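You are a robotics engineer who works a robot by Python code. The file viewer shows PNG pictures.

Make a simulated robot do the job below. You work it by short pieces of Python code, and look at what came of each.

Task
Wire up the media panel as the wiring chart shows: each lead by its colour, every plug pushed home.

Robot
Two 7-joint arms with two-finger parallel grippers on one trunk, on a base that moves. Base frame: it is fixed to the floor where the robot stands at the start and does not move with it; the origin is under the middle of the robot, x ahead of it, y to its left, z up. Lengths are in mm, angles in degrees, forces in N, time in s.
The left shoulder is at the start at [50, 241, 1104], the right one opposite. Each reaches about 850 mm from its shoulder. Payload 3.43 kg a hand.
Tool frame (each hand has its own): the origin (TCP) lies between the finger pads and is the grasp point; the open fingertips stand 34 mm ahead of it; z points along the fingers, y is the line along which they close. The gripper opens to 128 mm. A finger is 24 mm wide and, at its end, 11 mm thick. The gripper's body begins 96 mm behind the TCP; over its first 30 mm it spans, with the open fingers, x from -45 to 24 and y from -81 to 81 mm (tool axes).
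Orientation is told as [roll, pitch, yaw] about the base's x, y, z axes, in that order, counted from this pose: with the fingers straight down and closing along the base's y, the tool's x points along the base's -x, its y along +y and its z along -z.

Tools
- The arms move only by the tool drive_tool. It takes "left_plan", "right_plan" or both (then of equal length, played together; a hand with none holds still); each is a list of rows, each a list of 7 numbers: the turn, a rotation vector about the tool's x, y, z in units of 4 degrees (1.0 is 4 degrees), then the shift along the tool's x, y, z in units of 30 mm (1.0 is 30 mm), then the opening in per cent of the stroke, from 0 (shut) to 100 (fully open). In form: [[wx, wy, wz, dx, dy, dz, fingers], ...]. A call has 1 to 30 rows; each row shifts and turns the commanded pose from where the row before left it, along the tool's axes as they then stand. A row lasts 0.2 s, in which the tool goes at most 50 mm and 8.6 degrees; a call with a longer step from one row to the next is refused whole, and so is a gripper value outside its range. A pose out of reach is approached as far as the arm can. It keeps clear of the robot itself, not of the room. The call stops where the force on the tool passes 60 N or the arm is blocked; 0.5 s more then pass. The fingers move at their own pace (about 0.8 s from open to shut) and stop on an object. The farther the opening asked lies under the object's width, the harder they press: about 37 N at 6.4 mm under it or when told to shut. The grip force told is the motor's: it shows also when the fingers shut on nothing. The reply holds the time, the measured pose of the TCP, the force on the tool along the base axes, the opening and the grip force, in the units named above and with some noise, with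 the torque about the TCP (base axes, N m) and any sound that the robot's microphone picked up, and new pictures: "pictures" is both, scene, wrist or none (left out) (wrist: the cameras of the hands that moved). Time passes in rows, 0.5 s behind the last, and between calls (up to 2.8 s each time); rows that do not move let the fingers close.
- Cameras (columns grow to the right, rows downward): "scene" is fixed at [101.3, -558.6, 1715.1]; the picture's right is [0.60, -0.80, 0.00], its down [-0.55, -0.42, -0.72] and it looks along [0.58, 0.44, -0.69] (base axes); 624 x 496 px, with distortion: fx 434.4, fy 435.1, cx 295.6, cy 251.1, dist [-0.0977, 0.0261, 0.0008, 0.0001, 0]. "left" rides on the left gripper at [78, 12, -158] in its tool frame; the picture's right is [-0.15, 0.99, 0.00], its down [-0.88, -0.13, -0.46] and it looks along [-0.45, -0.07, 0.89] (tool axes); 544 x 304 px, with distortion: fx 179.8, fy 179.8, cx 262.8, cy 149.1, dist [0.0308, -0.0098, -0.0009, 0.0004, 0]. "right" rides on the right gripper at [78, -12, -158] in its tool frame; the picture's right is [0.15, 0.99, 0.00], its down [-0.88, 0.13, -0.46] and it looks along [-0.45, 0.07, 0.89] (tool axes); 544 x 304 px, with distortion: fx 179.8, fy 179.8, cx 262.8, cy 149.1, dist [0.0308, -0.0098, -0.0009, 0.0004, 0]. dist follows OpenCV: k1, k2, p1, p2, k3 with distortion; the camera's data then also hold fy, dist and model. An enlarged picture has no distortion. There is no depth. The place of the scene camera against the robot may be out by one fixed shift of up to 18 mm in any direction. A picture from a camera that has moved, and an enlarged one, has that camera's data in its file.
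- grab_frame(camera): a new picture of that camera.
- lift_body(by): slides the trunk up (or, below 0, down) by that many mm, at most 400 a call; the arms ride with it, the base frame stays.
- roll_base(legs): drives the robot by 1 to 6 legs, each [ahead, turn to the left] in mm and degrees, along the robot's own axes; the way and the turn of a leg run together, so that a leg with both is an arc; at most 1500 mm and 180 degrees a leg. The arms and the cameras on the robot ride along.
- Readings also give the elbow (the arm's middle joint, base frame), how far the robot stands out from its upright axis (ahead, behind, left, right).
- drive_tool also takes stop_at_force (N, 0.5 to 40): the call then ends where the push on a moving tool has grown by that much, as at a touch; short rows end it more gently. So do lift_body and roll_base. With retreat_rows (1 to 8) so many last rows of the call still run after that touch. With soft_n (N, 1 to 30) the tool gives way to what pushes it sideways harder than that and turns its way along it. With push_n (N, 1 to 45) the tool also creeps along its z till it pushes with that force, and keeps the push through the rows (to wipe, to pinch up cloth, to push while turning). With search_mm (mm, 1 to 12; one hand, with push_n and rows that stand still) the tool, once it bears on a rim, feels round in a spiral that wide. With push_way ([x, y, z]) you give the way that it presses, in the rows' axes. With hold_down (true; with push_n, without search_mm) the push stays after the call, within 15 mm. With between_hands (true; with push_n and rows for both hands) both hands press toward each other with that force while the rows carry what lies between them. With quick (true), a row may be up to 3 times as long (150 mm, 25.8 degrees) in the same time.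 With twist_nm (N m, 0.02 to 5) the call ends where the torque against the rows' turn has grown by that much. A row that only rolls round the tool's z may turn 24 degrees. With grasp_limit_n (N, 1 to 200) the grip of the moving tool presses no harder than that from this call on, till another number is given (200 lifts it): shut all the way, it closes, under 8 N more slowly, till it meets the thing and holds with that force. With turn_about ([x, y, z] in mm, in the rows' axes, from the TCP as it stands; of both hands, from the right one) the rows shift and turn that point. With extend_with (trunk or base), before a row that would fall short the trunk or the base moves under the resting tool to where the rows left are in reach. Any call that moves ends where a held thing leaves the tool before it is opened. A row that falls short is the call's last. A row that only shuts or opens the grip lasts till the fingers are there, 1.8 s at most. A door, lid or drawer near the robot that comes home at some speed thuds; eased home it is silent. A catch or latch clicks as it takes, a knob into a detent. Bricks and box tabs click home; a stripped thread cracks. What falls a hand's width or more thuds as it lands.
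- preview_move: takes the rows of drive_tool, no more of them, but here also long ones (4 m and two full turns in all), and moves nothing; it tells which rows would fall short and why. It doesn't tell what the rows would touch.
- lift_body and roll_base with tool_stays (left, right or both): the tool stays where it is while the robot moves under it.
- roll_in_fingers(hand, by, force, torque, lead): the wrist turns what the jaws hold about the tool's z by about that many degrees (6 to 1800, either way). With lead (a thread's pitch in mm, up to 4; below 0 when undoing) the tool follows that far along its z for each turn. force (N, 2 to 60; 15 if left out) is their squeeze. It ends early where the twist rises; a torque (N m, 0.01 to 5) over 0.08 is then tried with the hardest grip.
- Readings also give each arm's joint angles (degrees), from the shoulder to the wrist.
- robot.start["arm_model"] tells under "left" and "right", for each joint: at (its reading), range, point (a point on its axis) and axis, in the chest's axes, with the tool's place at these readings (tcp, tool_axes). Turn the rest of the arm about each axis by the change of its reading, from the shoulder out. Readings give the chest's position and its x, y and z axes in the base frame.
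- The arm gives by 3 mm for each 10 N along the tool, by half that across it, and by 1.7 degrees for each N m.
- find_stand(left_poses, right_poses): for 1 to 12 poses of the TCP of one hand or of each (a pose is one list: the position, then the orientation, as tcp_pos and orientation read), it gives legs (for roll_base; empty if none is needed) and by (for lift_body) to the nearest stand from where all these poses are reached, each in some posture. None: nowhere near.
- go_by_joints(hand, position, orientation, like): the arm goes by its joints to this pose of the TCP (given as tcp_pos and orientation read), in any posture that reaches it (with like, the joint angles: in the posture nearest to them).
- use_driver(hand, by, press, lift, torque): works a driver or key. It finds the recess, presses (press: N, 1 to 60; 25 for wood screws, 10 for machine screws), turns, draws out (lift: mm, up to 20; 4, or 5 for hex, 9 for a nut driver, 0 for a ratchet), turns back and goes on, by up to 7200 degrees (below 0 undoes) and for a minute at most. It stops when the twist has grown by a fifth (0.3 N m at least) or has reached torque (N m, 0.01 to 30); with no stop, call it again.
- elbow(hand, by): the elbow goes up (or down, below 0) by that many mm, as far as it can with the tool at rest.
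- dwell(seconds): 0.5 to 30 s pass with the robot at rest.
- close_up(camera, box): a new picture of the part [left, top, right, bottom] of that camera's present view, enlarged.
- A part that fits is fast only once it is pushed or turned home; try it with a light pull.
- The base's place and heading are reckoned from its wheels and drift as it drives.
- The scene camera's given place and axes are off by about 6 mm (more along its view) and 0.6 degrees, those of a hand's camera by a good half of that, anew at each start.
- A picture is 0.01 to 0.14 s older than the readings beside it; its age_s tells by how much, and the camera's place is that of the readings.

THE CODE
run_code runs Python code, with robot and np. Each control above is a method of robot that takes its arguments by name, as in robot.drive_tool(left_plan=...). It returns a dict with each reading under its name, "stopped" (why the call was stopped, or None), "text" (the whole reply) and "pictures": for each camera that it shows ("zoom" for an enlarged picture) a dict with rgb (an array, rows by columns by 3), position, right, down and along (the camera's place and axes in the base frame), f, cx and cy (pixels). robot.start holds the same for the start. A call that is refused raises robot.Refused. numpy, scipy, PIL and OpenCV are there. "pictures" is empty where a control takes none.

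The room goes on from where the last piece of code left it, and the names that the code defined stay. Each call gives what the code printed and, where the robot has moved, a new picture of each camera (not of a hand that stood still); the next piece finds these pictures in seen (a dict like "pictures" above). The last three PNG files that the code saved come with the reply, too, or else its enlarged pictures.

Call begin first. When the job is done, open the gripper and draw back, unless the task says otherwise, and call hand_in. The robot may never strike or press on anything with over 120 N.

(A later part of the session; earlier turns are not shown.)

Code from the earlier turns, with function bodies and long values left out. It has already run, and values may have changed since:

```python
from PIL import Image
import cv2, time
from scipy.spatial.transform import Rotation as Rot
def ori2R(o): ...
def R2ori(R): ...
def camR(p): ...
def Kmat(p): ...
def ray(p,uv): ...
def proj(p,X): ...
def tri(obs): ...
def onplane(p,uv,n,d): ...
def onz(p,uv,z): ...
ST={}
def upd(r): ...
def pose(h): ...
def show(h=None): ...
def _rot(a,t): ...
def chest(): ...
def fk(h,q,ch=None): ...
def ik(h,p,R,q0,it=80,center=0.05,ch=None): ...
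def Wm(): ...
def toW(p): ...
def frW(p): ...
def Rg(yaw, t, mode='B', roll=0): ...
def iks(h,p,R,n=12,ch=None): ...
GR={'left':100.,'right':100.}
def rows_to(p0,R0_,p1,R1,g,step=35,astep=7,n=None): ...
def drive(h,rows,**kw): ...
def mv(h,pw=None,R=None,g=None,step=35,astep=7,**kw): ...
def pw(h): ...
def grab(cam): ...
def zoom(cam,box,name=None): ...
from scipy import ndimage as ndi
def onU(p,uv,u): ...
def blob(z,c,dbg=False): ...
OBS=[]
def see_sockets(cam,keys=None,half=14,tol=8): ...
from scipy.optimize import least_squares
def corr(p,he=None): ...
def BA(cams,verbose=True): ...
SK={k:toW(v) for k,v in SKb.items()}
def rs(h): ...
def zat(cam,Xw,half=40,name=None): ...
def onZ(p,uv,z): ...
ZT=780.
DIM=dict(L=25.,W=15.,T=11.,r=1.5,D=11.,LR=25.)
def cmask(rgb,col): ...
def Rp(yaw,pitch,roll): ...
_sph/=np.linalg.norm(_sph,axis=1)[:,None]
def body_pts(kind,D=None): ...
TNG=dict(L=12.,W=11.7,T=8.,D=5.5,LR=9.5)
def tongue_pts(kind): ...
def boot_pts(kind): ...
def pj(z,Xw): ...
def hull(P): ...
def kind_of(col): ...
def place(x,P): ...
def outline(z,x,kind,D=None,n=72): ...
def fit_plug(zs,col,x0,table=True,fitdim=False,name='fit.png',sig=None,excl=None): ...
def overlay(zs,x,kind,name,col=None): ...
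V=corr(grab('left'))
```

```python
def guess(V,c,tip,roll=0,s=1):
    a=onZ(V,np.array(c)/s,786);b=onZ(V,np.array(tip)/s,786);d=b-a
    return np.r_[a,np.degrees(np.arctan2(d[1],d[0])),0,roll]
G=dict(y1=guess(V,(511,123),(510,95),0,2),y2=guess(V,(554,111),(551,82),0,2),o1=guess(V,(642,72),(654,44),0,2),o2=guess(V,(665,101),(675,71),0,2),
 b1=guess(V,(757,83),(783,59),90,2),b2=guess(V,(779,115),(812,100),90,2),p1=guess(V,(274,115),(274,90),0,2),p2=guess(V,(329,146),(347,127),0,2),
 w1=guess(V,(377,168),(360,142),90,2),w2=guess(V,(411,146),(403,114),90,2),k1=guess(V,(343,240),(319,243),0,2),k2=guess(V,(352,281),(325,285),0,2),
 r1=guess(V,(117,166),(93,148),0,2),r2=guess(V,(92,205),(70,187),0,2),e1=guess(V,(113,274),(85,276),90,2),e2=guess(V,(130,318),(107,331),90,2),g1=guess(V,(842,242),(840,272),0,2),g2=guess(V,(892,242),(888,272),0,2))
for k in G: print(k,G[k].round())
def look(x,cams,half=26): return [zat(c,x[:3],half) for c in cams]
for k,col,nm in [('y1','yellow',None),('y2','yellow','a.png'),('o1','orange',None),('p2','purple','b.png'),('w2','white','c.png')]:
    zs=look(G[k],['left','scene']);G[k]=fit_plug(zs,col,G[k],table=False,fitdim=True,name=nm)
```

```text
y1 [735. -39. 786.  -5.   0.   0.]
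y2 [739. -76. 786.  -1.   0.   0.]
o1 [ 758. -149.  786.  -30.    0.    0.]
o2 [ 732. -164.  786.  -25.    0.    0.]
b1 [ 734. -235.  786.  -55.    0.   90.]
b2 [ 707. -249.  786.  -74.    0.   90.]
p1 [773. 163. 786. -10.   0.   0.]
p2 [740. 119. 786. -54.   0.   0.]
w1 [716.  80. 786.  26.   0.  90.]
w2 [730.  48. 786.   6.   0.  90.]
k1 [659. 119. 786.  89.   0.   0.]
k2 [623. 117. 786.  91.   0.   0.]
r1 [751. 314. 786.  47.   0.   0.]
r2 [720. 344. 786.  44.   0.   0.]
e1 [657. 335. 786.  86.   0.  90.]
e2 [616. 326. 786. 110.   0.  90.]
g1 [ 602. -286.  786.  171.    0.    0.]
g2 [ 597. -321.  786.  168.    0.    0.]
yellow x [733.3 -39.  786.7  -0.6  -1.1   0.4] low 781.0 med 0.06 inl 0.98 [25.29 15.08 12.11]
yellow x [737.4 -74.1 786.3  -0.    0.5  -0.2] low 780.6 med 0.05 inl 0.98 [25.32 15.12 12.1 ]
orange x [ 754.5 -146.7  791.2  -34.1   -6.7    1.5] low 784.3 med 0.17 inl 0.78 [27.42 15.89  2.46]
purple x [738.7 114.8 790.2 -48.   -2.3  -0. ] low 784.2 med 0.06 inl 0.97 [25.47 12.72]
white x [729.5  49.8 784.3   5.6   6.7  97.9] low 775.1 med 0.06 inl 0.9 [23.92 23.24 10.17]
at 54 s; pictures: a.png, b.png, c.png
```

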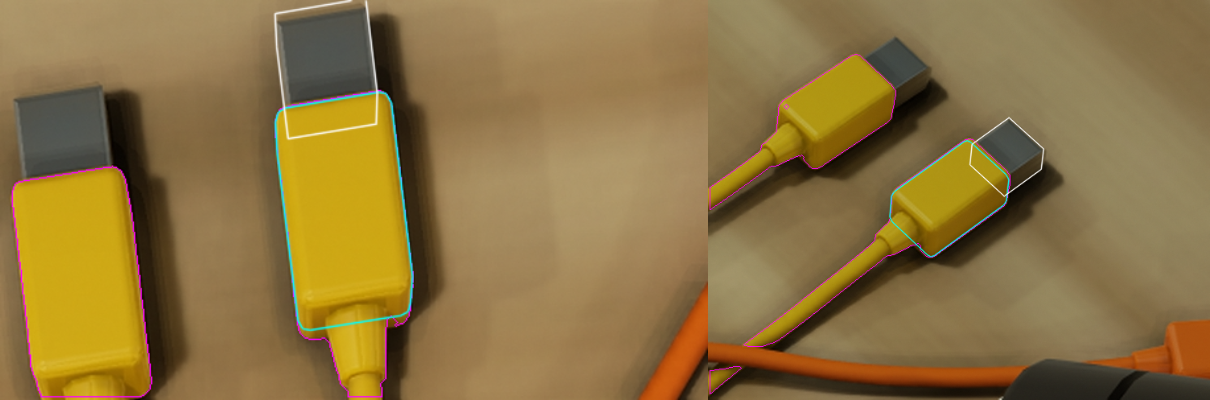

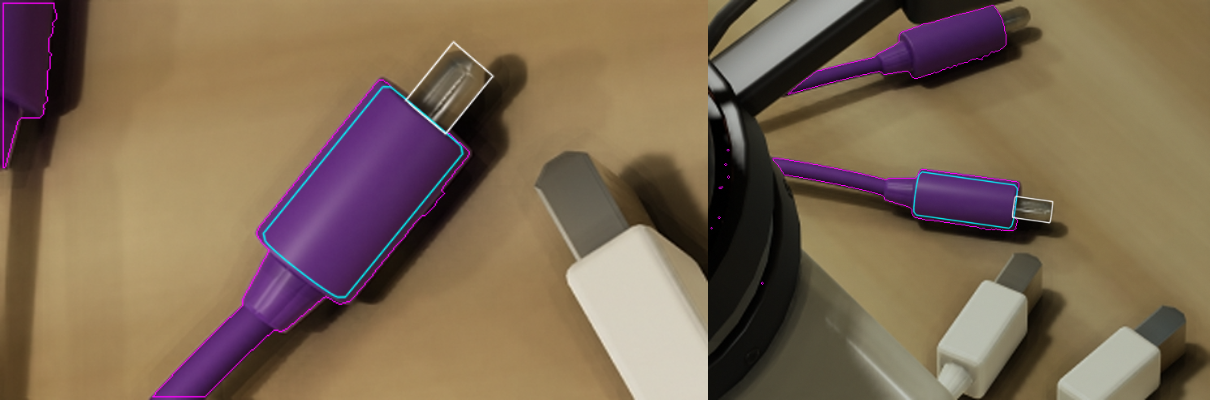

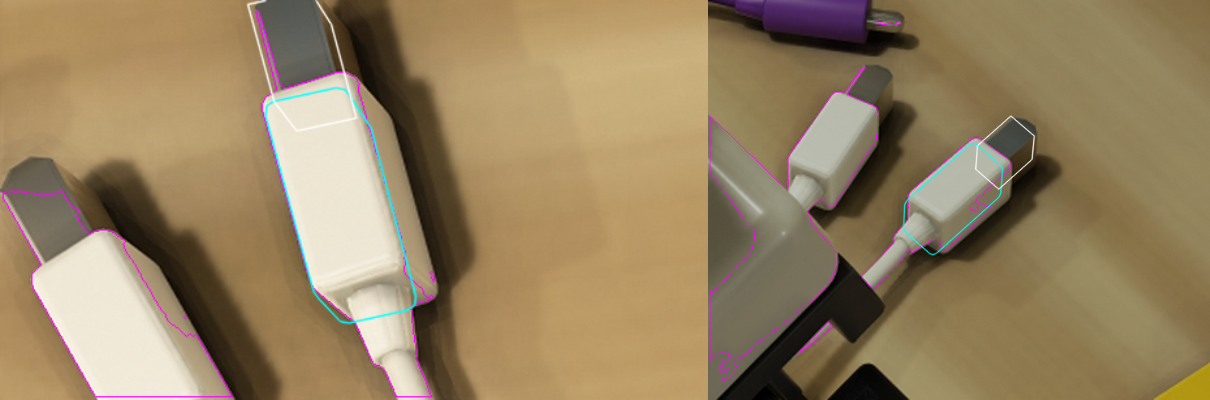

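```python
DIM.update(L=25.2,W=15.1,T=12.1,D=12.8,LR=25.3);TNG.update(L=11.,LR=9.);ZT=780.3
ENV=dict(table=([530,-372,745],[865,412,ZT]),panel=([809.5,-350,870],[865,390,1075]),wall=([848,-2000,0],[1000,2000,2500]),post=([735,-600,0],[900,-470,2500]),cab=([680,-1500,0],[900,-595,980]),board=([555,432,835],[900,1500,890]))
DONE={}
def boxpts(lo,hi,n=3): return np.array(np.meshgrid(*[np.linspace(a,b,n) for a,b in zip(lo,hi)])).reshape(3,-1).T
def tool_pts(h,w):
    s=1 if h=='left' else -1
    return dict(fing=np.vstack([boxpts([-12,w/2,-66],[12,w/2+18,10],4),boxpts([-12,-w/2-18,-66],[12,-w/2,10],4)]),
      body=np.vstack([boxpts([-45,-81,-126],[24,81,-96],5),boxpts([-50,-75,-190],[40,75,-126],5),boxpts([-20,-w/2-30,-96],[20,w/2+30,-66])]),
      cam=boxpts([58,12*s-24,-200],[105,12*s+24,-148],4))
def sdf(P,b):
    lo,hi=np.array(b[0],float),np.array(b[1],float);d=np.maximum(lo-P,P-hi)
    return np.linalg.norm(np.maximum(d,0),axis=1)+np.minimum(d.max(1),0)
def clear(h,pW,R,w=20,q=None,skip=()):
    E=dict(ENV)
    for k in DONE:
        if k not in skip: E['pl_'+k]=([SK[k][0]-36,SK[k][1]-8,SK[k][2]-7],[SK[k][0],SK[k][1]+8,SK[k][2]+7])
    RW=Wm().T@R;parts={k:(P@RW.T+pW,0) for k,P in tool_pts(h,w).items()}
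    parts['wrist']=((np.array([[0,0,-236.],[0,30,-236],[0,-30,-236],[0,0,-200]])@RW.T+pW),52)
    if q is not None:
        P=toW(fk(h,q)[2]);parts['fore']=(np.linspace(P[3],P[5],8),50);parts['upper']=(np.linspace(P[1],P[3],8),60)
    out=sorted((round(float(sdf(P,b).min()-r)),a,e) for a,(P,r) in parts.items() for e,b in E.items())
    return out[:3]
def pct(mm): return float(np.clip(mm/128*100,0,100))
mv('left',[600,250,1000],Rg(0,25,'B'))
mv('right',[600,-200,850],Rg(0,35,'B'),g=pct(24))
print(clear('right',pw('right'),pose('right')[1],24,ST['right_joint angles']))
mv('right',[600,-200,822]);show('right')
r=mv('right',[600,-200,808],step=1.5,stop_at_force=3);print(r['text']);print(pw('right'))
```

```text
!! off target by 4.5 mm 0.5 deg [119.6, 60.0, -101.3, 126.2, -92.6, 83.2, 67.9]
  !! off target by 3.8 mm 0.1 deg [68.6, 59.3, -79.4, 133.1, -136.8, 80.4, 73.1]
[(57, 'fing', 'table'), (114, 'body', 'table'), (188, 'wrist', 'table')]
right [547.0, -318.9, 822.3] [-0.1, 35.1, 167.9] F [0.6, 0.5, -0.2] w 24.0 g 0.1 q [64.7, 58.4, -81.4, 130.7, -142.1, 77.2, 73.8]
STOP stopped in row 8 (right hand): the force on the tool changed by as much as was asked; the commanded pose now lies on the row's line, as far along as the tool got
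t: 60.4
left_tcp_pos: [636.8, 120.1, 997.1]
left_orientation: [0.2, 25.0, 167.8]
left_contact_force: [-1.3, -0.1, 0.6]
left_ft_torque: [-0.01, 0.0, -0.02]
left_gripper_width: 128.1
left_grip_force: 0.1
left_joint angles: [119.9, 59.6, -101.0, 125.9, -92.2, 83.6, 68.0]
left_elbow: [465.1, 433.4, 1183.7]
right_tcp_pos: [546.6, -322.9, 814.3]
right_orientation: [-0.1, 35.1, 167.9]
right_contact_force: [0.0, 0.2, 1.4]
right_ft_torque: [-0.01, 0.02, 0.0]
right_gripper_width: 23.6
right_grip_force: 0.1
right_joint angles: [63.7, 58.8, -81.7, 130.0, -143.0, 76.0, 73.5]
right_elbow: [233.7, -534.1, 1024.2]
right joints allow a turn about the tool's z of: [140.0, -280.0]
trunk travel left (down, up): [-274.0, 127.0]
robot x, y, heading: [147.0, 0.4, -13.8]
stands out: [493.0, 280.0, 561.0, 557.0]
chest position: [149.7, -1.7, 1103.4]
chest axes: [[0.9701, -0.2427, 0.0001], [0.2427, 0.9701, 0.0], [-0.0001, 0.0, 1.0]]
stopped in row 8 (right hand): the force on the tool changed by as much as was asked; the commanded pose now lies on the row's line, as far along as the tool got
[ 601.79 -202.2   814.3 ]
at 60 s; pictures: scene, right, left
```

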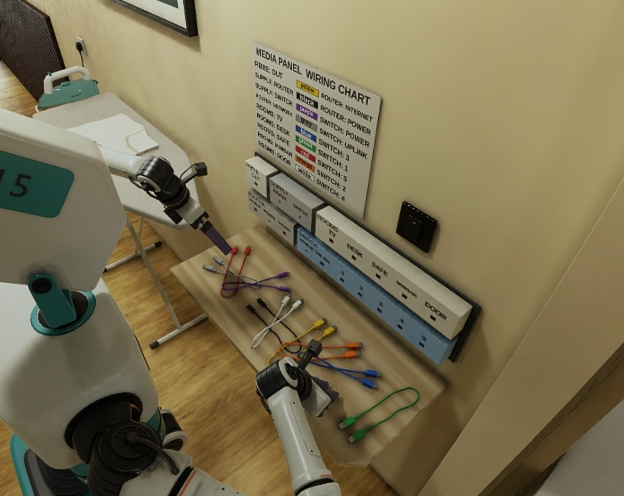

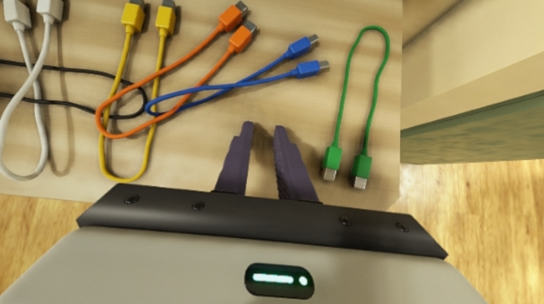

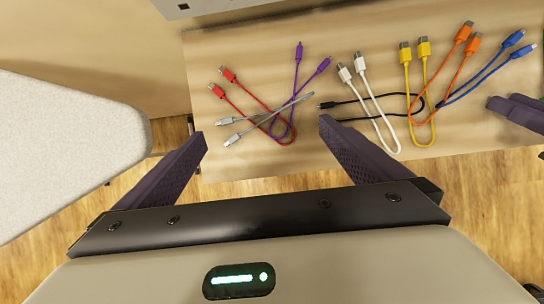

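```python
MT={}
for h in('left','right'):
    vs={o['view']:o['p'] for o in OBS if o['cam']==h}.values()
    Rm=Rot.from_matrix(np.array([p['tool'][1].T@camR(p) for p in vs])).mean()
    print(h,np.mean([p['tool'][1].T@(p['position']-p['tool'][0]) for p in vs],0),np.round(Rm.as_matrix().T,4).tolist())
    print(np.degrees((Rm.inv()*Rot.from_matrix(np.array([p['tool'][1].T@camR(p) for p in vs]))).as_rotvec()).std(0))
    MT[h]=(np.array([78,12 if h=='left' else -12,-158.]),Rm.as_matrix())
def cpose(h,p=None):
    p=p or robot.grab_frame(camera=h)['pictures'][h]
    R=camR(p)@MT[h][1].T;return p['position']-R@MT[h][0],R
def rpose(h): return np.array(ST[h+'_tcp_pos'],float),ori2R(ST[h+'_orientation'])
def rel(h,d,**kw):
    R=rpose(h)[1];return drive(h,rows_to(np.zeros(3),R,frW(d),R,GR[h],kw.pop('step',35)),**kw)
def cmp(h):
    a,Ra=rpose(h);b,Rb=cpose(h);c,Rc=fk(h,ST[h+'_joint angles'])[:2]
    print('read',toW(a),'cam',toW(b),'fk',toW(c),R2ori(Ra),R2ori(Rb),R2ori(Rc))
cmp('right')
for d in([0,0,10],[0,0,10],[0,10,0],[10,0,0],[0,0,10],[-10,-10,0],[0,0,2],[0,0,1]):
    rel('right',d);cmp('right')
```

```text
left [  77.02   11.66 -159.07] [[-0.1468, 0.9892, -0.0004], [-0.8803, -0.1308, -0.456], [-0.4511, -0.0666, 0.89]]
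[0.09 0.04 0.09]
right [  78.08  -11.73 -158.2 ] [[0.1467, 0.9892, -0.0005], [-0.8798, 0.1303, -0.4572], [-0.4522, 0.0675, 0.8894]]
[0.1  0.07 0.03]
read [ 601.79 -202.2   814.3 ] cam [ 601.6  -202.81  814.67] fk [ 602.05 -202.13  815.34] [ -0.1  35.1 167.9] [ -0.02  35.28 167.93] [  0.07  35.08 168.  ]
read [ 601.85 -201.06  824.7 ] cam [ 602.11 -202.32  826.15] fk [ 601.99 -201.46  825.37] [ -0.1  35.1 168. ] [ -0.08  35.27 167.93] [  0.05  35.11 168.03]
read [ 601.43 -201.46  833.8 ] cam [ 601.38 -201.88  835.69] fk [ 601.99 -201.87  835.5 ] [  0.   35.  167.9] [  0.01  35.33 167.84] [  0.05  35.13 167.92]
read [ 601.94 -190.41  834.8 ] cam [ 602.69 -192.59  834.5 ] fk [ 602.99 -191.88  836.36] [  0.1  35.2 167.9] [  0.11  35.3  168.02] [  0.11  35.24 167.97]
read [ 611.22 -190.79  835.7 ] cam [ 611.09 -190.94  834.2 ] fk [ 611.83 -191.63  836.16] [  0.   35.1 167.9] [ -0.15  35.19 167.72] [ -0.02  35.11 167.89]
read [ 611.18 -190.59  844.  ] cam [ 611.17 -190.18  845.38] fk [ 611.68 -191.84  845.9 ] [  0.   35.3 167.9] [ -0.1   35.33 167.87] [  0.04  35.11 167.88]
read [ 601.9  -201.26  844.5 ] cam [ 602.31 -202.75  845.49] fk [ 602.45 -201.77  844.87] [  0.   35.3 167.9] [ -0.04  35.35 167.92] [ -0.05  35.09 167.9 ]
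read [ 601.85 -200.55  846.6 ] cam [ 602.4  -202.23  847.53] fk [ 602.47 -201.92  847.42] [  0.   35.3 168. ] [ -0.05  35.22 167.85] [  0.02  35.11 167.92]
read [ 602.87 -201.97  847.8 ] cam [ 602.5  -201.04  848.17] fk [ 602.62 -202.02  848.28] [  0.   35.3 167.9] [ -0.1   35.33 167.82] [  0.04  35.09 167.95]
at 65 s; pictures: scene, right
```

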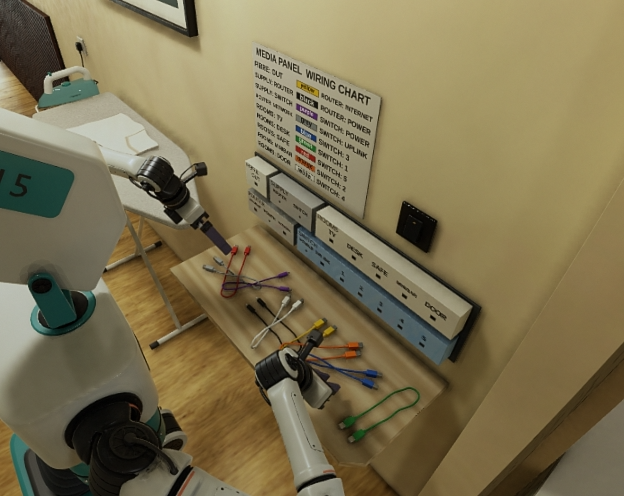

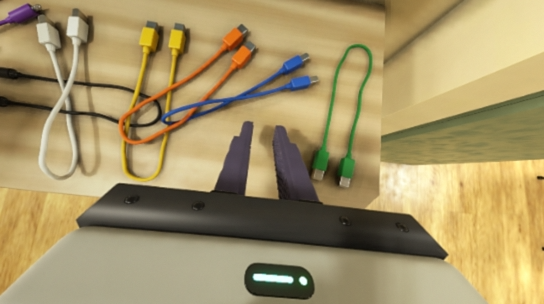

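```python
def pose(h):
    a,Ra=rpose(h);b,Rb=cpose(h);c,Rc=fk(h,ST[h+'_joint angles'])[:2]
    if np.linalg.norm(c-(a+b)/2)>3.5: c=(a+b)/2
    return .3*a+.3*b+.4*c,Rot.from_matrix(np.array([Ra,Rb,Rc])).mean([.4,.2,.4]).as_matrix()
def grab(cam):
    p=robot.grab_frame(camera=cam)['pictures'][cam];p['cam']=cam
    if cam!='scene': p['tool']=rpose(cam)
    return p
def zoom(cam,box,name=None):
    p=robot.close_up(camera=cam,box=[float(x) for x in box])['pictures']['zoom'];p['cam']=cam
    if cam!='scene': p['tool']=rpose(cam)
    if name: Image.fromarray(p['rgb']).save(name)
    return p
def grasp_pose(x,t=35,mode='B',gap=1.0,back=4.0):
    tr=np.radians(t);d=np.array([np.cos(np.radians(x[3])),np.sin(np.radians(x[3])),0])
    p=np.array(x[:3])+d*(12.6-back-(12*np.cos(tr)+34*np.sin(tr)));p[2]=ZT+gap+12*np.sin(tr)+34*np.cos(tr)
    return p,Rg(x[3],t,mode)
def prev(h,targets):
    p0,Ra=pose(h);rows=[]
    for p,R in targets:
        rows+=rows_to(p0,Ra,frW(p),R,GR[h],step=150,astep=25);p0,Ra=frW(p),R
    r=robot.preview_move(**{h+'_plan':rows});return r['text']
def check(h,p,R,w=24,q0=None,skip=()):
    q,err,mar,P=ik(h,frW(p),R,ST[h+'_joint angles'] if q0 is None else q0,center=0.02)
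    print(h,'q',q.round(),'err',round(err,1),'margin',round(mar),'elbow',toW(P[3]).round(),clear(h,np.array(p),R,w,q,skip));return q
zs=look(G['o1'],['right','left']);G['o1']=fit_plug(zs,'orange',np.r_[G['o1'][:2],786.4,G['o1'][3],0,0])
p,R=grasp_pose(G['o1']);check('right',p,R);print(prev('right',[(p+[0,0,60],R),(p,R)]))
```

```text
orange x [ 756.4 -144.9  785.7  -35.1   -0.2    1.1] low 779.4 med 0.2 inl 0.71 
right q [  90.   18. -108.   85. -123.   81.  108.] err 0.0 margin 34 elbow [ 485. -304. 1100.] [(21, 'fing', 'table'), (48, 'cam', 'panel'), (53, 'body', 'panel')]
every row is in reach
at 65 s; pictures: scene, fit.png
```

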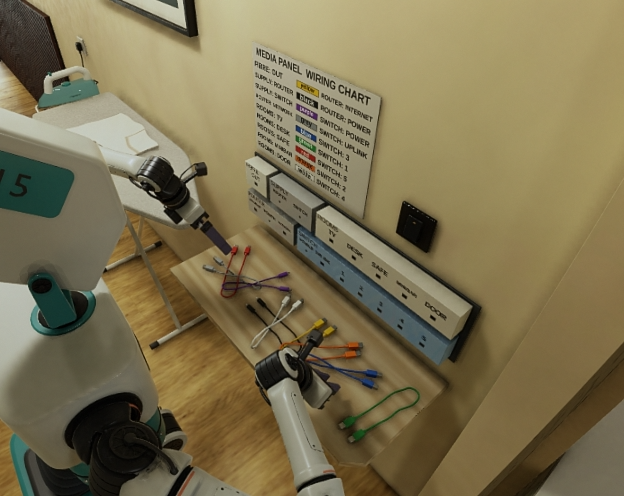

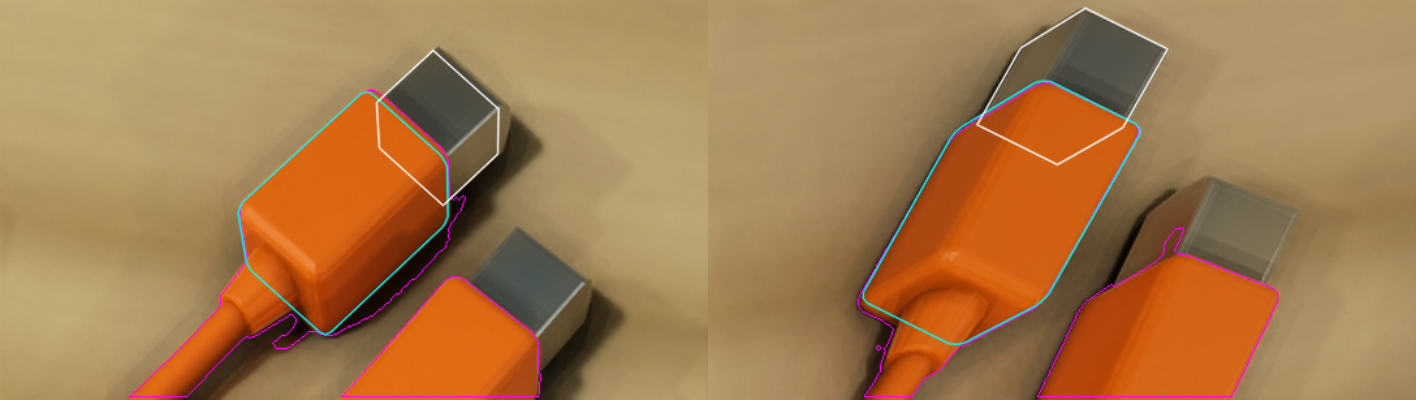

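```python
_cm=cmask
def cmask(rgb,col):
    m=_cm(rgb,col)
    if col in('orange','red'): m&=ndi.gaussian_filter(rgb[...,0].astype(float),1)>(65 if col=='orange' else 45)
    return m
mv('right',p+[-30,0,70],R,g=pct(20))
mv('right',p+[0,0,30],R)
print(pw('right')-p,ST['right_gripper_width'])
zs=look(G['o1'],['right','left']);x=fit_plug(zs[:1],'orange',G['o1'],sig=[20,20,.3,30,2,2]);overlay(zs,x,'flat','fit.png','orange')
```

```text
[-0.48 -0.95 30.18] 20.0
orange x [ 756.  -146.2  785.7  -35.1   -0.2    3.7] low 779.2 med 0.05 inl 0.94
at 67 s; pictures: scene, right, fit.png
```

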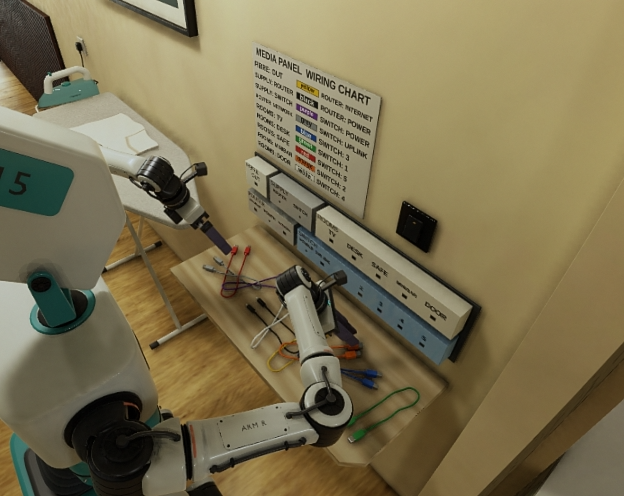

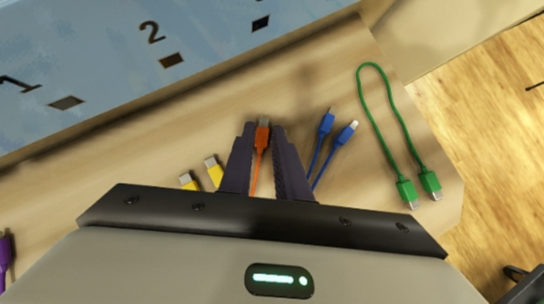

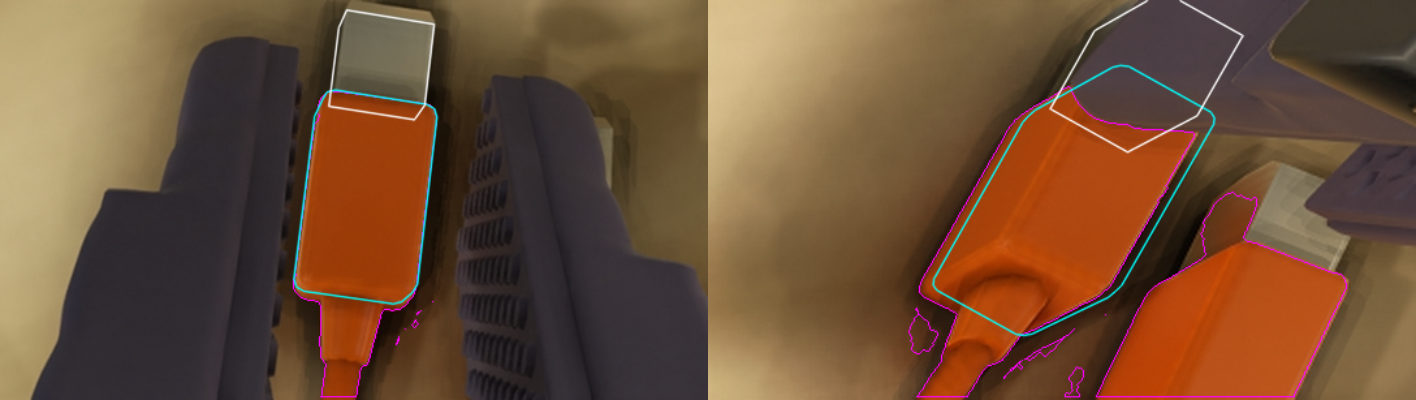

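```python
z=zs[0];pc,Rc=cpose('right');s=400/z['rgb'].shape[0]
for uv in[(297,45),(493,76)]:
    X=onplane(z,np.array(uv)/s,Rc[:,0],pc@Rc[:,0]+12);print(Rc.T@(X-pc))
    X=onplane(z,np.array(uv)/s,Rc[:,2],pc@Rc[:,2]+34);print(Rc.T@(X-pc))
def mvrel(h,pW,R,src=None,step=35,astep=7,n=None,**kw):
    p0,Ra=src or cpose(h)
    return drive(h,rows_to(p0,Ra,frW(pW),R,GR[h],step,astep,n),**kw)
p,R=grasp_pose(x)
print(p-toW(pc))
mvrel('right',p+[0,0,13],R)
zs=look(x,['right']);x=fit_plug(zs,'orange',x,sig=[20,20,.3,30,1,1]);p,R=grasp_pose(x);print(p-toW(cpose('right')[0]))
```

```text
[ 12.   -11.43  30.77]
[ 10.89 -11.41  34.  ]
[12.    9.89 29.46]
[10.43 10.44 34.  ]
[  0.35  -0.28 -31.63]
orange x [ 756.8 -145.6  785.7  -35.5   -0.2    3.6] low 779.3 med 0.06 inl 0.94 
[ -0.02  -0.46 -12.55]
at 68 s; pictures: scene, right, fit.png
```

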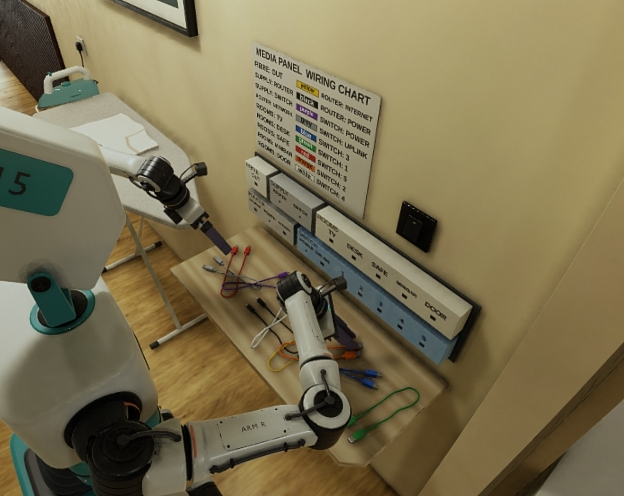

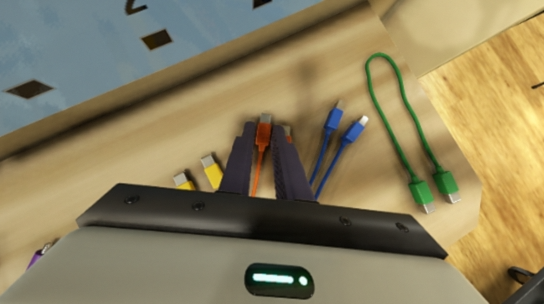

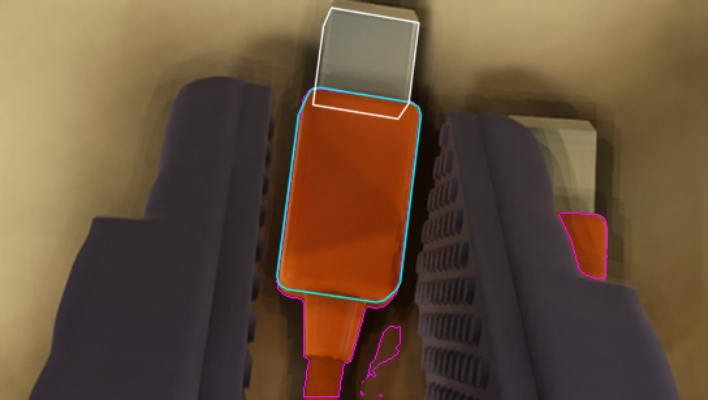

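```python
TNG['L']=12.
def down_grip(h,p,R):
    mvrel(h,p+[0,0,4],R,step=4,stop_at_force=4)
    if ST['stopped']: print('early touch',pw(h)-p);return False
    rel(h,[0,0,-7],step=1,stop_at_force=2.5)
    d=pw(h)-p;print('touch at',d,ST[h+'_contact_force'])
    if d[2]>1.5: return False
    rel(h,[0,0,.8]);GR[h]=0.
    drive(h,[[0,0,0,0,0,0,0.]]*2)
    print('grip',ST[h+'_gripper_width'],ST[h+'_grip_force'],ST[h+'_contact_force']);return True
ok=down_grip('right',p,R)
if ok:
    pg,Rgp=pose('right')
    rel('right',[0,0,40],step=10);show('right')
    xh=x+[0,0,40,0,0,0]
    zs=look(xh,['right','left','scene'],30);overlay(zs,xh,'flat','fit.png')
```

```text
STOP stopped in row 2 (right hand): the force on the tool changed by as much as was asked; the commanded pose now lies on the row's line, as far along as the tool got
early touch [-0.34  0.07 11.34]
at 69 s; pictures: scene
```

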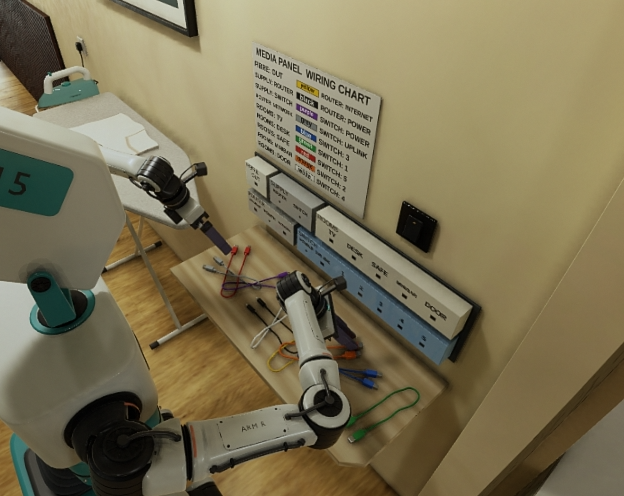

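```python
show('right');print(ST['right_ft_torque'])
zs=look(x,['right','left','scene'],35);overlay(zs[:2],x,'flat','fit.png');Image.fromarray(zs[2]['rgb']).save('a.png')
```

```text
right [695.5, -284.5, 826.2] [-0.1, 35.0, 132.7] F [0.1, 0.0, 0.0] w 20.0 g 0.2 q [75.9, 20.4, -85.6, 85.3, -137.7, 92.9, 97.3]
STOPPED: stopped in row 2 (right hand): the force on the tool changed by as much as was asked; the commanded pose now lies on the row's line, as far along as the tool got
[-0.04, 0.02, -0.05]
at 69 s; pictures: fit.png, a.png
```

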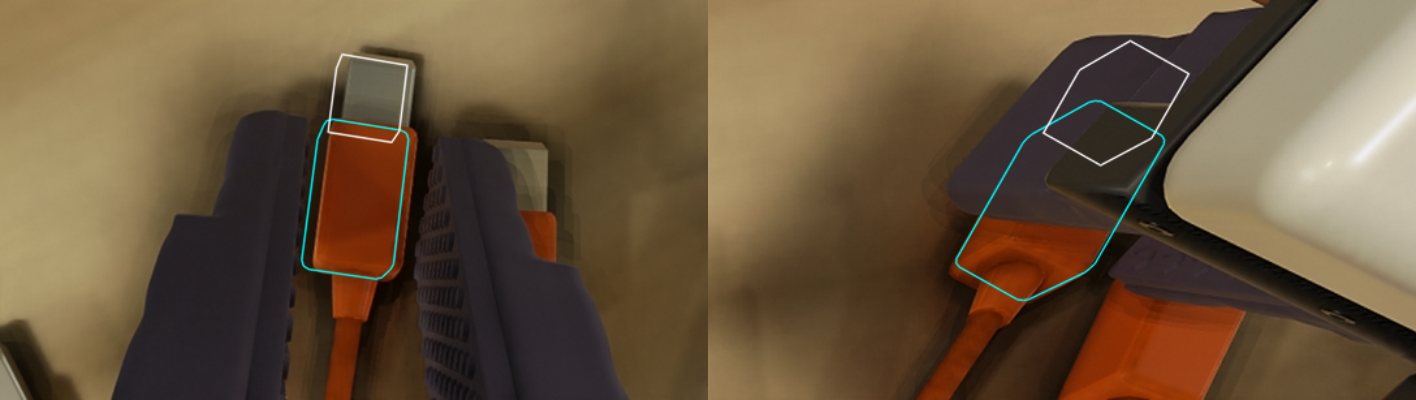

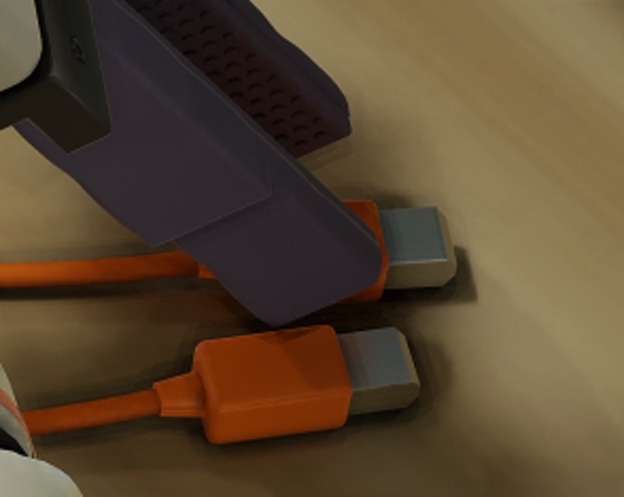

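```python
rel('right',[0,0,2])
zs=look(x,['right']);x=fit_plug(zs,'orange',x,sig=[20,20,.3,30,1,1]);p,R=grasp_pose(x)
lat=np.array([-np.sin(np.radians(x[3])),np.cos(np.radians(x[3])),0])
p=p+lat*1.4;print(p-toW(cpose('right')[0]))
mvrel('right',p+[0,0,13],R)
ok=down_grip('right',p,R)
if ok:
    rel('right',[0,0,40],step=10);show('right')
    xh=x+np.r_[lat*1.4+[0,0,40],0,0,0]
    zs=look(xh,['right','left','scene'],30);overlay(zs,xh,'flat','fit.png')
```

```text
orange x [ 757.  -145.5  785.8  -35.3   -0.3    3.4] low 779.3 med 0.05 inl 0.95 
[ -0.23   1.42 -11.76]
STOP stopped in row 3 (right hand): the force on the tool changed by as much as was asked; the commanded pose now lies on the row's line, as far along as the tool got
early touch [ 0.11 -0.77 11.81]
at 71 s; pictures: scene, fit.png
```

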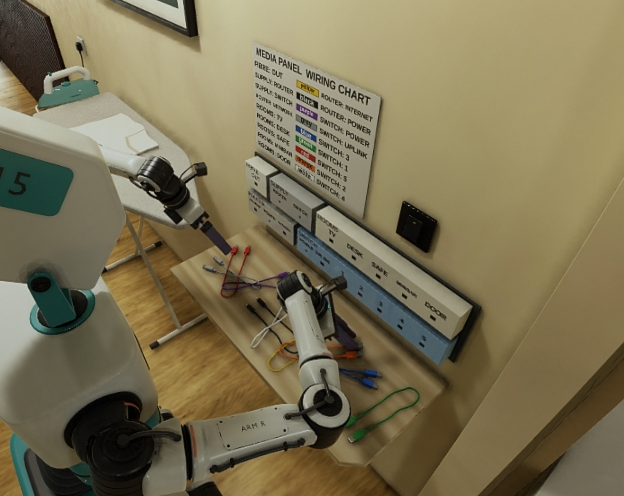

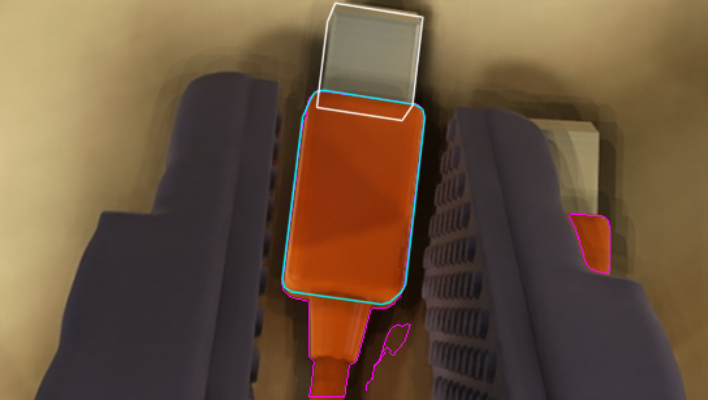

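```python
zsn=look(G['o2'],['left','scene'],26);G['o2']=fit_plug(zsn,'orange',G['o2'])
Image.fromarray(zat('scene',x[:3]+[-12,-5,0],18)['rgb']).save('a.png')
Image.fromarray(zat('left',x[:3]+[-12,-5,0],18)['rgb']).save('b.png')
d=G['o2'][:3]-x[:3];print(Rp(*x[3:]).T@d)
```

```text
orange x [ 742.  -155.5  767.4  147.8 -359.9    1.3] low 761.2 med 0.28 inl 0.61 
[ -6.47 -17.86 -17.37]
at 71 s; pictures: fit.png, a.png, b.png
```

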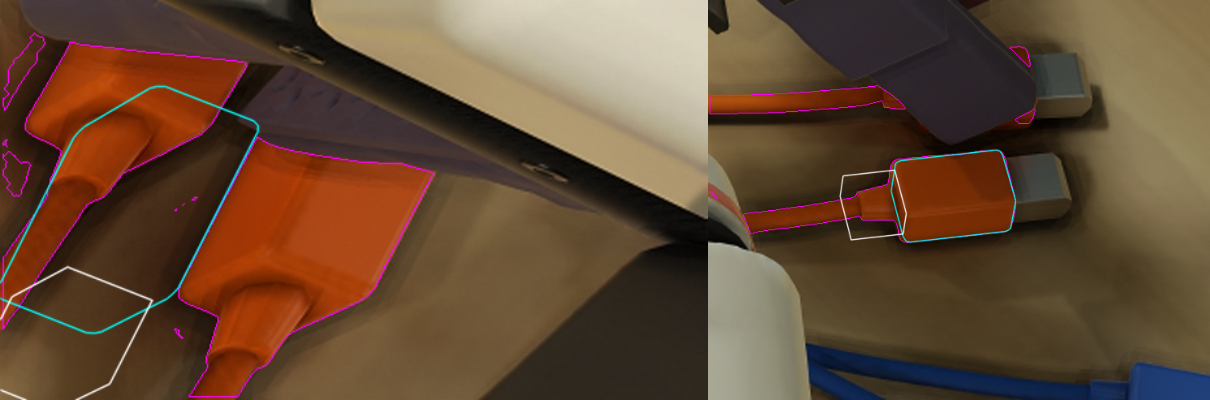

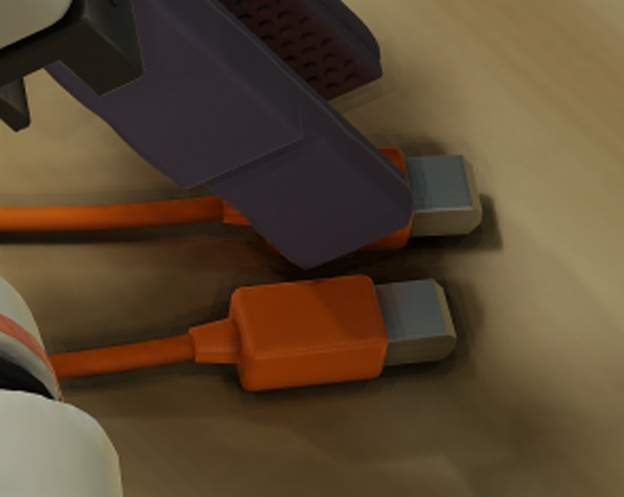

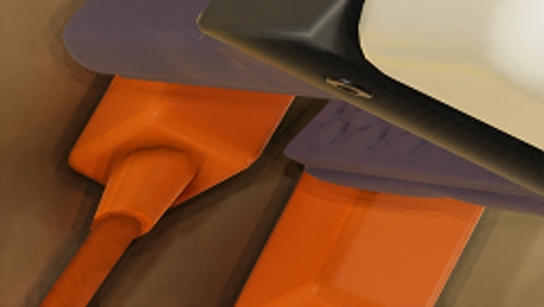

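```python
G['o2']=fit_plug(zsn[1:],'orange',[732,-164,786.4,-28,0,0],sig=[20,20,.1,30,.5,.5])
x1=fit_plug([zat('right',x[:3],26)],'orange',x,sig=[20,20,.1,30,.5,.5],name=None)
pc,Rc=cpose('right');RW=Wm().T@Rc
c=np.array([[12.6,7.55,6],[-12.6,7.55,6]]);print('nb edge in tool',(place(G['o2'],c)-toW(pc))@RW)
c=np.array([[12.6,7.55,6],[-12.6,7.55,6],[12.6,-7.55,6],[-12.6,-7.55,6]]);print('own in tool',(place(x1,c)-toW(pc))@RW)
```

```text
orange x [ 731.6 -162.8  786.4  -32.9   -0.    -0. ] low 780.3 med 0.1 inl 0.94 
orange x [ 755.8 -145.8  785.8  -36.1   -0.3    3.3] low 779.3 med 0.05 inl 0.94 
nb edge in tool [[ -2.46  21.47  42.49]
 [-23.09  22.46  28.04]]
own in tool [[  5.82  -5.39  48.72]
 [-14.76  -5.78  34.17]
 [  5.15   9.68  49.26]
 [-15.43   9.3   34.72]]
at 71 s; pictures: fit.png
```

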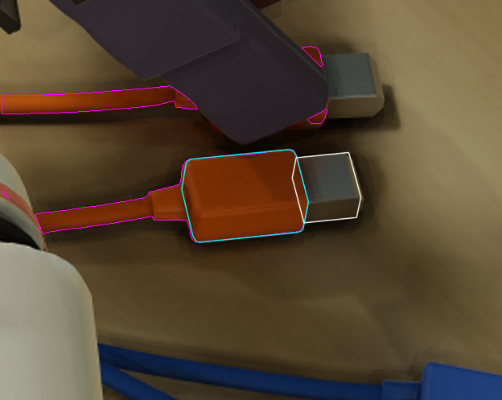

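```python
rel('right',np.array([0,0,2])-lat*0.9)
p=pw('right');p[2]=grasp_pose(x)[0][2];R=pose('right')[1]
rel('right',[0,0,-9],step=1.5,stop_at_force=3)
print(pw('right')-p)
```

```text
STOP stopped in row 4 (right hand): the force on the tool changed by as much as was asked; the commanded pose now lies on the row's line, as far along as the tool got
[-0.98  0.38 11.67]
at 73 s; pictures: scene
```

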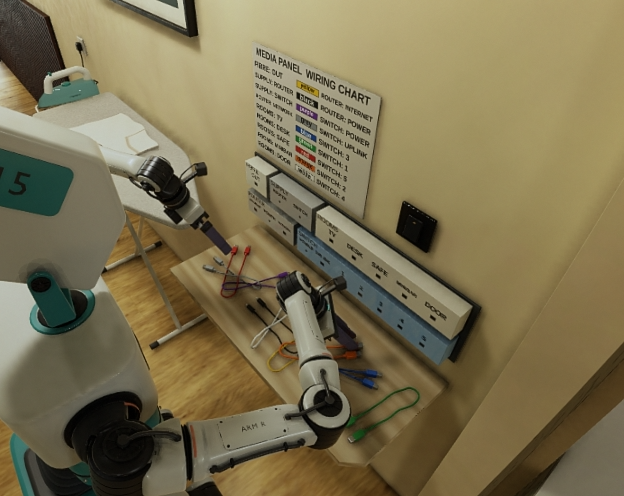

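```python
def hd(x): a=np.radians(x[3]);return np.array([np.cos(a),np.sin(a),0]),np.array([-np.sin(a),np.cos(a),0])
rel('right',[0,0,18])
x2=G['o2'];d2,l2=hd(x2)
p2,R2=grasp_pose(x2,back=4+20,gap=1.5)
GR['right']=pct(13)
mvrel('right',p2+[0,0,22],R2);mvrel('right',p2+[0,0,14],R2)
mvrel('right',p2,R2,step=3,stop_at_force=3);print(pw('right')-p2)
if not ST['stopped']:
    GR['right']=pct(8);drive('right',[[0,0,0,0,0,0,GR['right']]])
    rel('right',-l2*15,step=4,stop_at_force=5)
    GR['right']=pct(13);drive('right',[[0,0,0,0,0,0,GR['right']]])
    rel('right',[0,0,30],step=10)
p,R=grasp_pose(x);GR['right']=pct(24);mvrel('right',p+[0,0,32],R)
zs=look(x,['right','scene'],40);overlay(zs,x,'flat','fit.png')
```

```text
[-0.11  1.91 -0.09]
at 81 s; pictures: scene, right, fit.png
```

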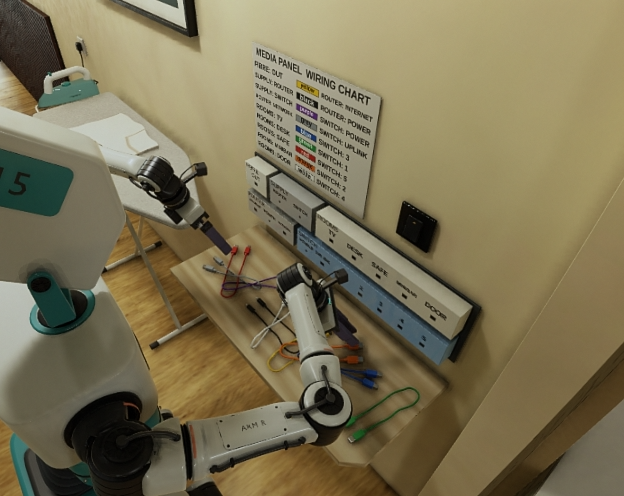

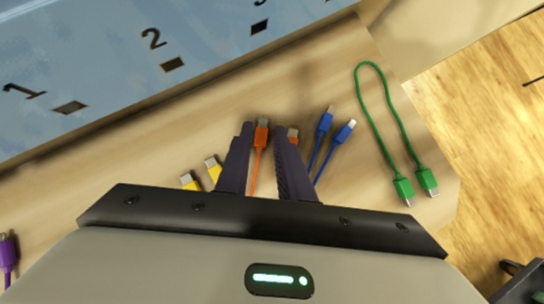

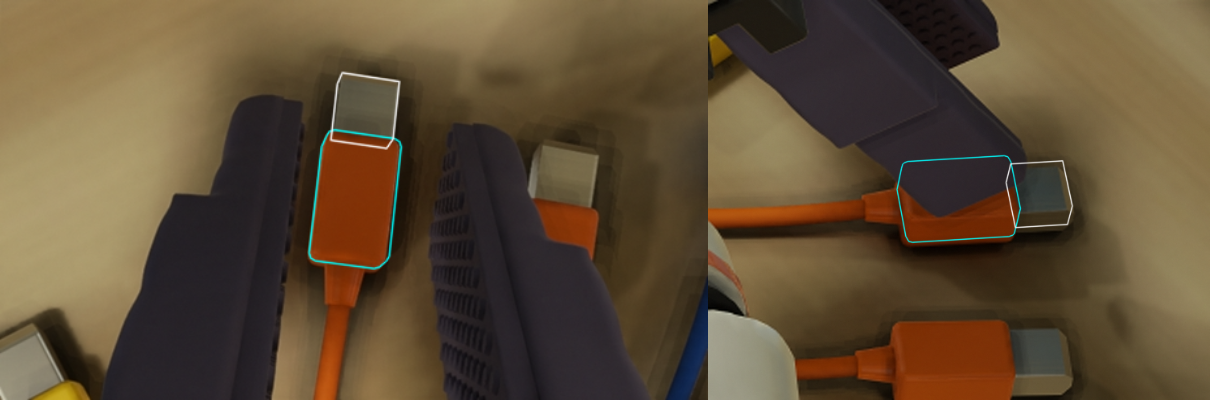

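```python
GR['right']=pct(22)
mvrel('right',p+[0,0,16],R)
zs=look(x,['right']);x=fit_plug(zs,'orange',np.r_[x[:2],786.4,x[3],0,0],sig=[20,20,.1,30,1,1],name=None);p,R=grasp_pose(x)
p=p+Wm().T@R[:,1]*0.5
mvrel('right',p+[0,0,14],R)
ok=down_grip('right',p,R)
if ok:
    rel('right',[0,0,40],step=10);show('right')
    xh=x+[0,0,40,0,0,0]
    zs=look(xh,['right','left','scene'],30);overlay(zs,xh,'flat','fit.png')
```

```text
orange x [ 756.7 -146.3  786.4  -36.1   -0.     2.2] low 780.1 med 0.05 inl 0.95 
STOP stopped in row 7 (right hand): the force on the tool changed by as much as was asked; the commanded pose now lies on the row's line, as far along as the tool got
touch at [-0.67  2.29 -0.91] [0.1, -0.3, -0.2]
grip 13.6 36.5 [-0.2, 0.3, -0.2]
right [695.8, -284.0, 854.2] [-0.1, 34.6, 131.8] F [0.0, 0.2, -0.1] w 13.6 g 37.2 q [77.6, 20.2, -82.8, 85.9, -136.2, 96.5, 96.2]
at 89 s; pictures: scene, right, fit.png
```

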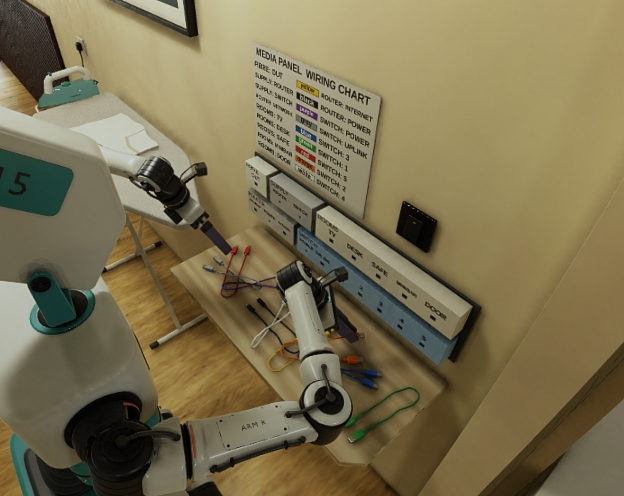

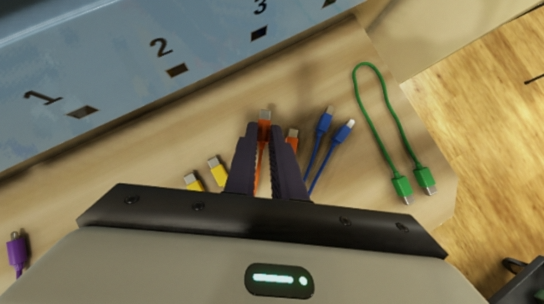

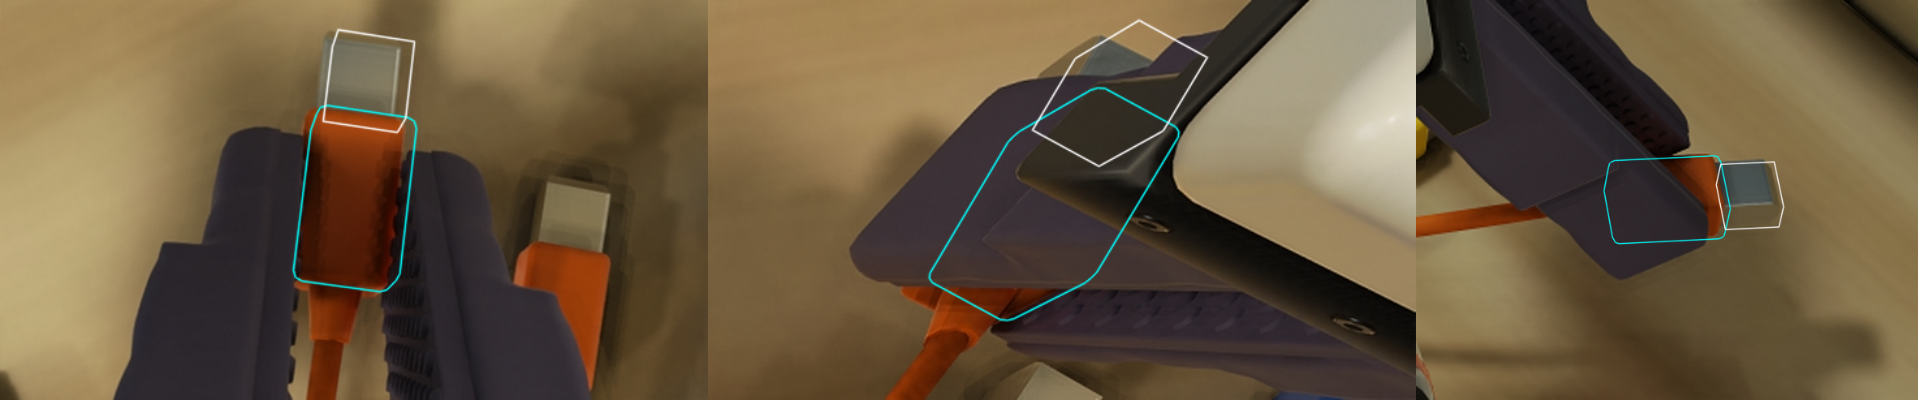

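```python
tip=place(xh,np.array([[14,0,0.]]))[0]
za=zat('right',tip,16,'a.png');zb=zat('scene',tip,14,'b.png')
zc=zat('right',xh[:3]-hd(xh)[0]*10,45,'c.png')
```

```text
at 89 s; pictures: a.png, b.png, c.png
```

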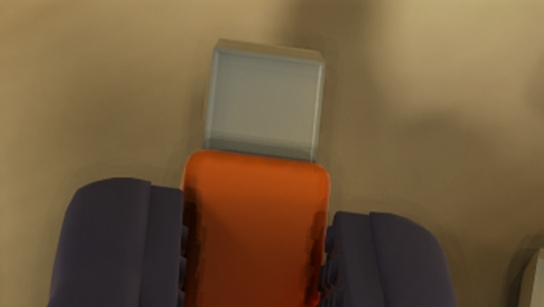

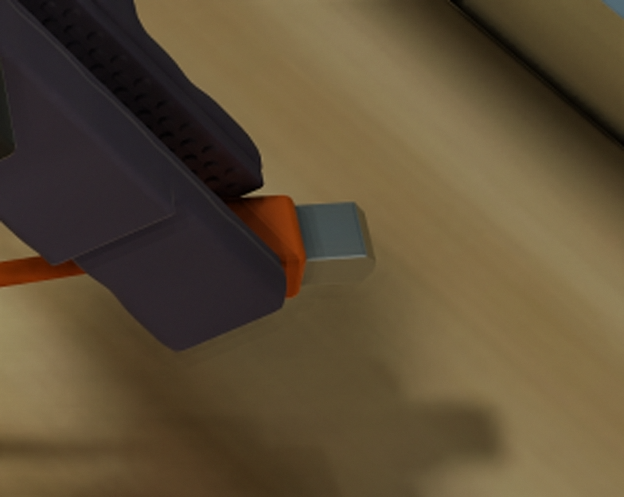

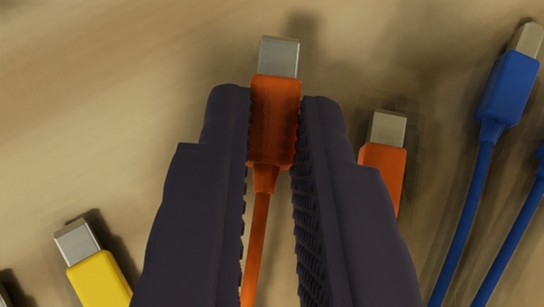

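```python
def toT(h,Xw,cp=None):
    pc,Rc=cp or cpose(h);return (frW(Xw)-pc)@Rc
cp=cpose('right');print(toW(cp[0]),R2ori(cp[1]))
A=[onZ(za,uv,xh[2]+4) for uv in[(215,50),(324,63),(206,148),(315,162)]]
B=[onZ(zc,uv,xh[2]+6) for uv in[(252,74),(301,79),(247,162),(293,168)]]
print(np.array(A),np.array(B))
for P in(A,B):
    d=(P[0]+P[1]-P[2]-P[3]);e=P[0]+P[2]-P[1]-P[3];print(np.degrees(np.arctan2(d[1],d[0])),np.degrees(np.arctan2(e[1],e[0]))-90,toT('right',np.array(P),cp))
for a,b in[((215,50),(355,203)),((324,63),(367,257)),((206,148),(296,205)),((315,162),(305,260))]:
    X,e=tri([(za,a),(zb,b)]);print(toW(X),e)
```

```text
[ 739.78 -132.93  856.61] [ -0.29  34.61 131.74]
[[ 779.6  -153.78  830.41]
 [ 773.08 -163.14  830.41]
 [ 770.93 -147.86  830.41]
 [ 764.34 -157.08  830.41]] [[ 771.04 -145.78  832.41]
 [ 763.03 -157.65  832.41]
 [ 749.22 -131.95  832.41]
 [ 741.39 -142.66  832.41]]
-34.53768406009208 -35.18524992300462 [[21.69 -6.5  46.84]
 [21.93  4.9  46.94]
 [13.06 -6.18 40.88]
 [13.17  5.16 40.9 ]]
-33.54468372316875 -35.04498122921377 [[13.26 -7.93 38.6 ]
 [13.72  6.38 38.84]
 [-7.96 -6.25 23.94]
 [-7.94  7.01 23.89]]
[ 779.7  -153.94  829.04] [0.29, 0.29]
[ 773.06 -163.33  828.89] [0.42, 0.42]
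[ 770.82 -147.82  829.69] [0.32, 0.32]
[ 764.03 -157.01  829.25] [0.62, 0.62]
at 89 s; pictures: none, as the robot has not moved
```

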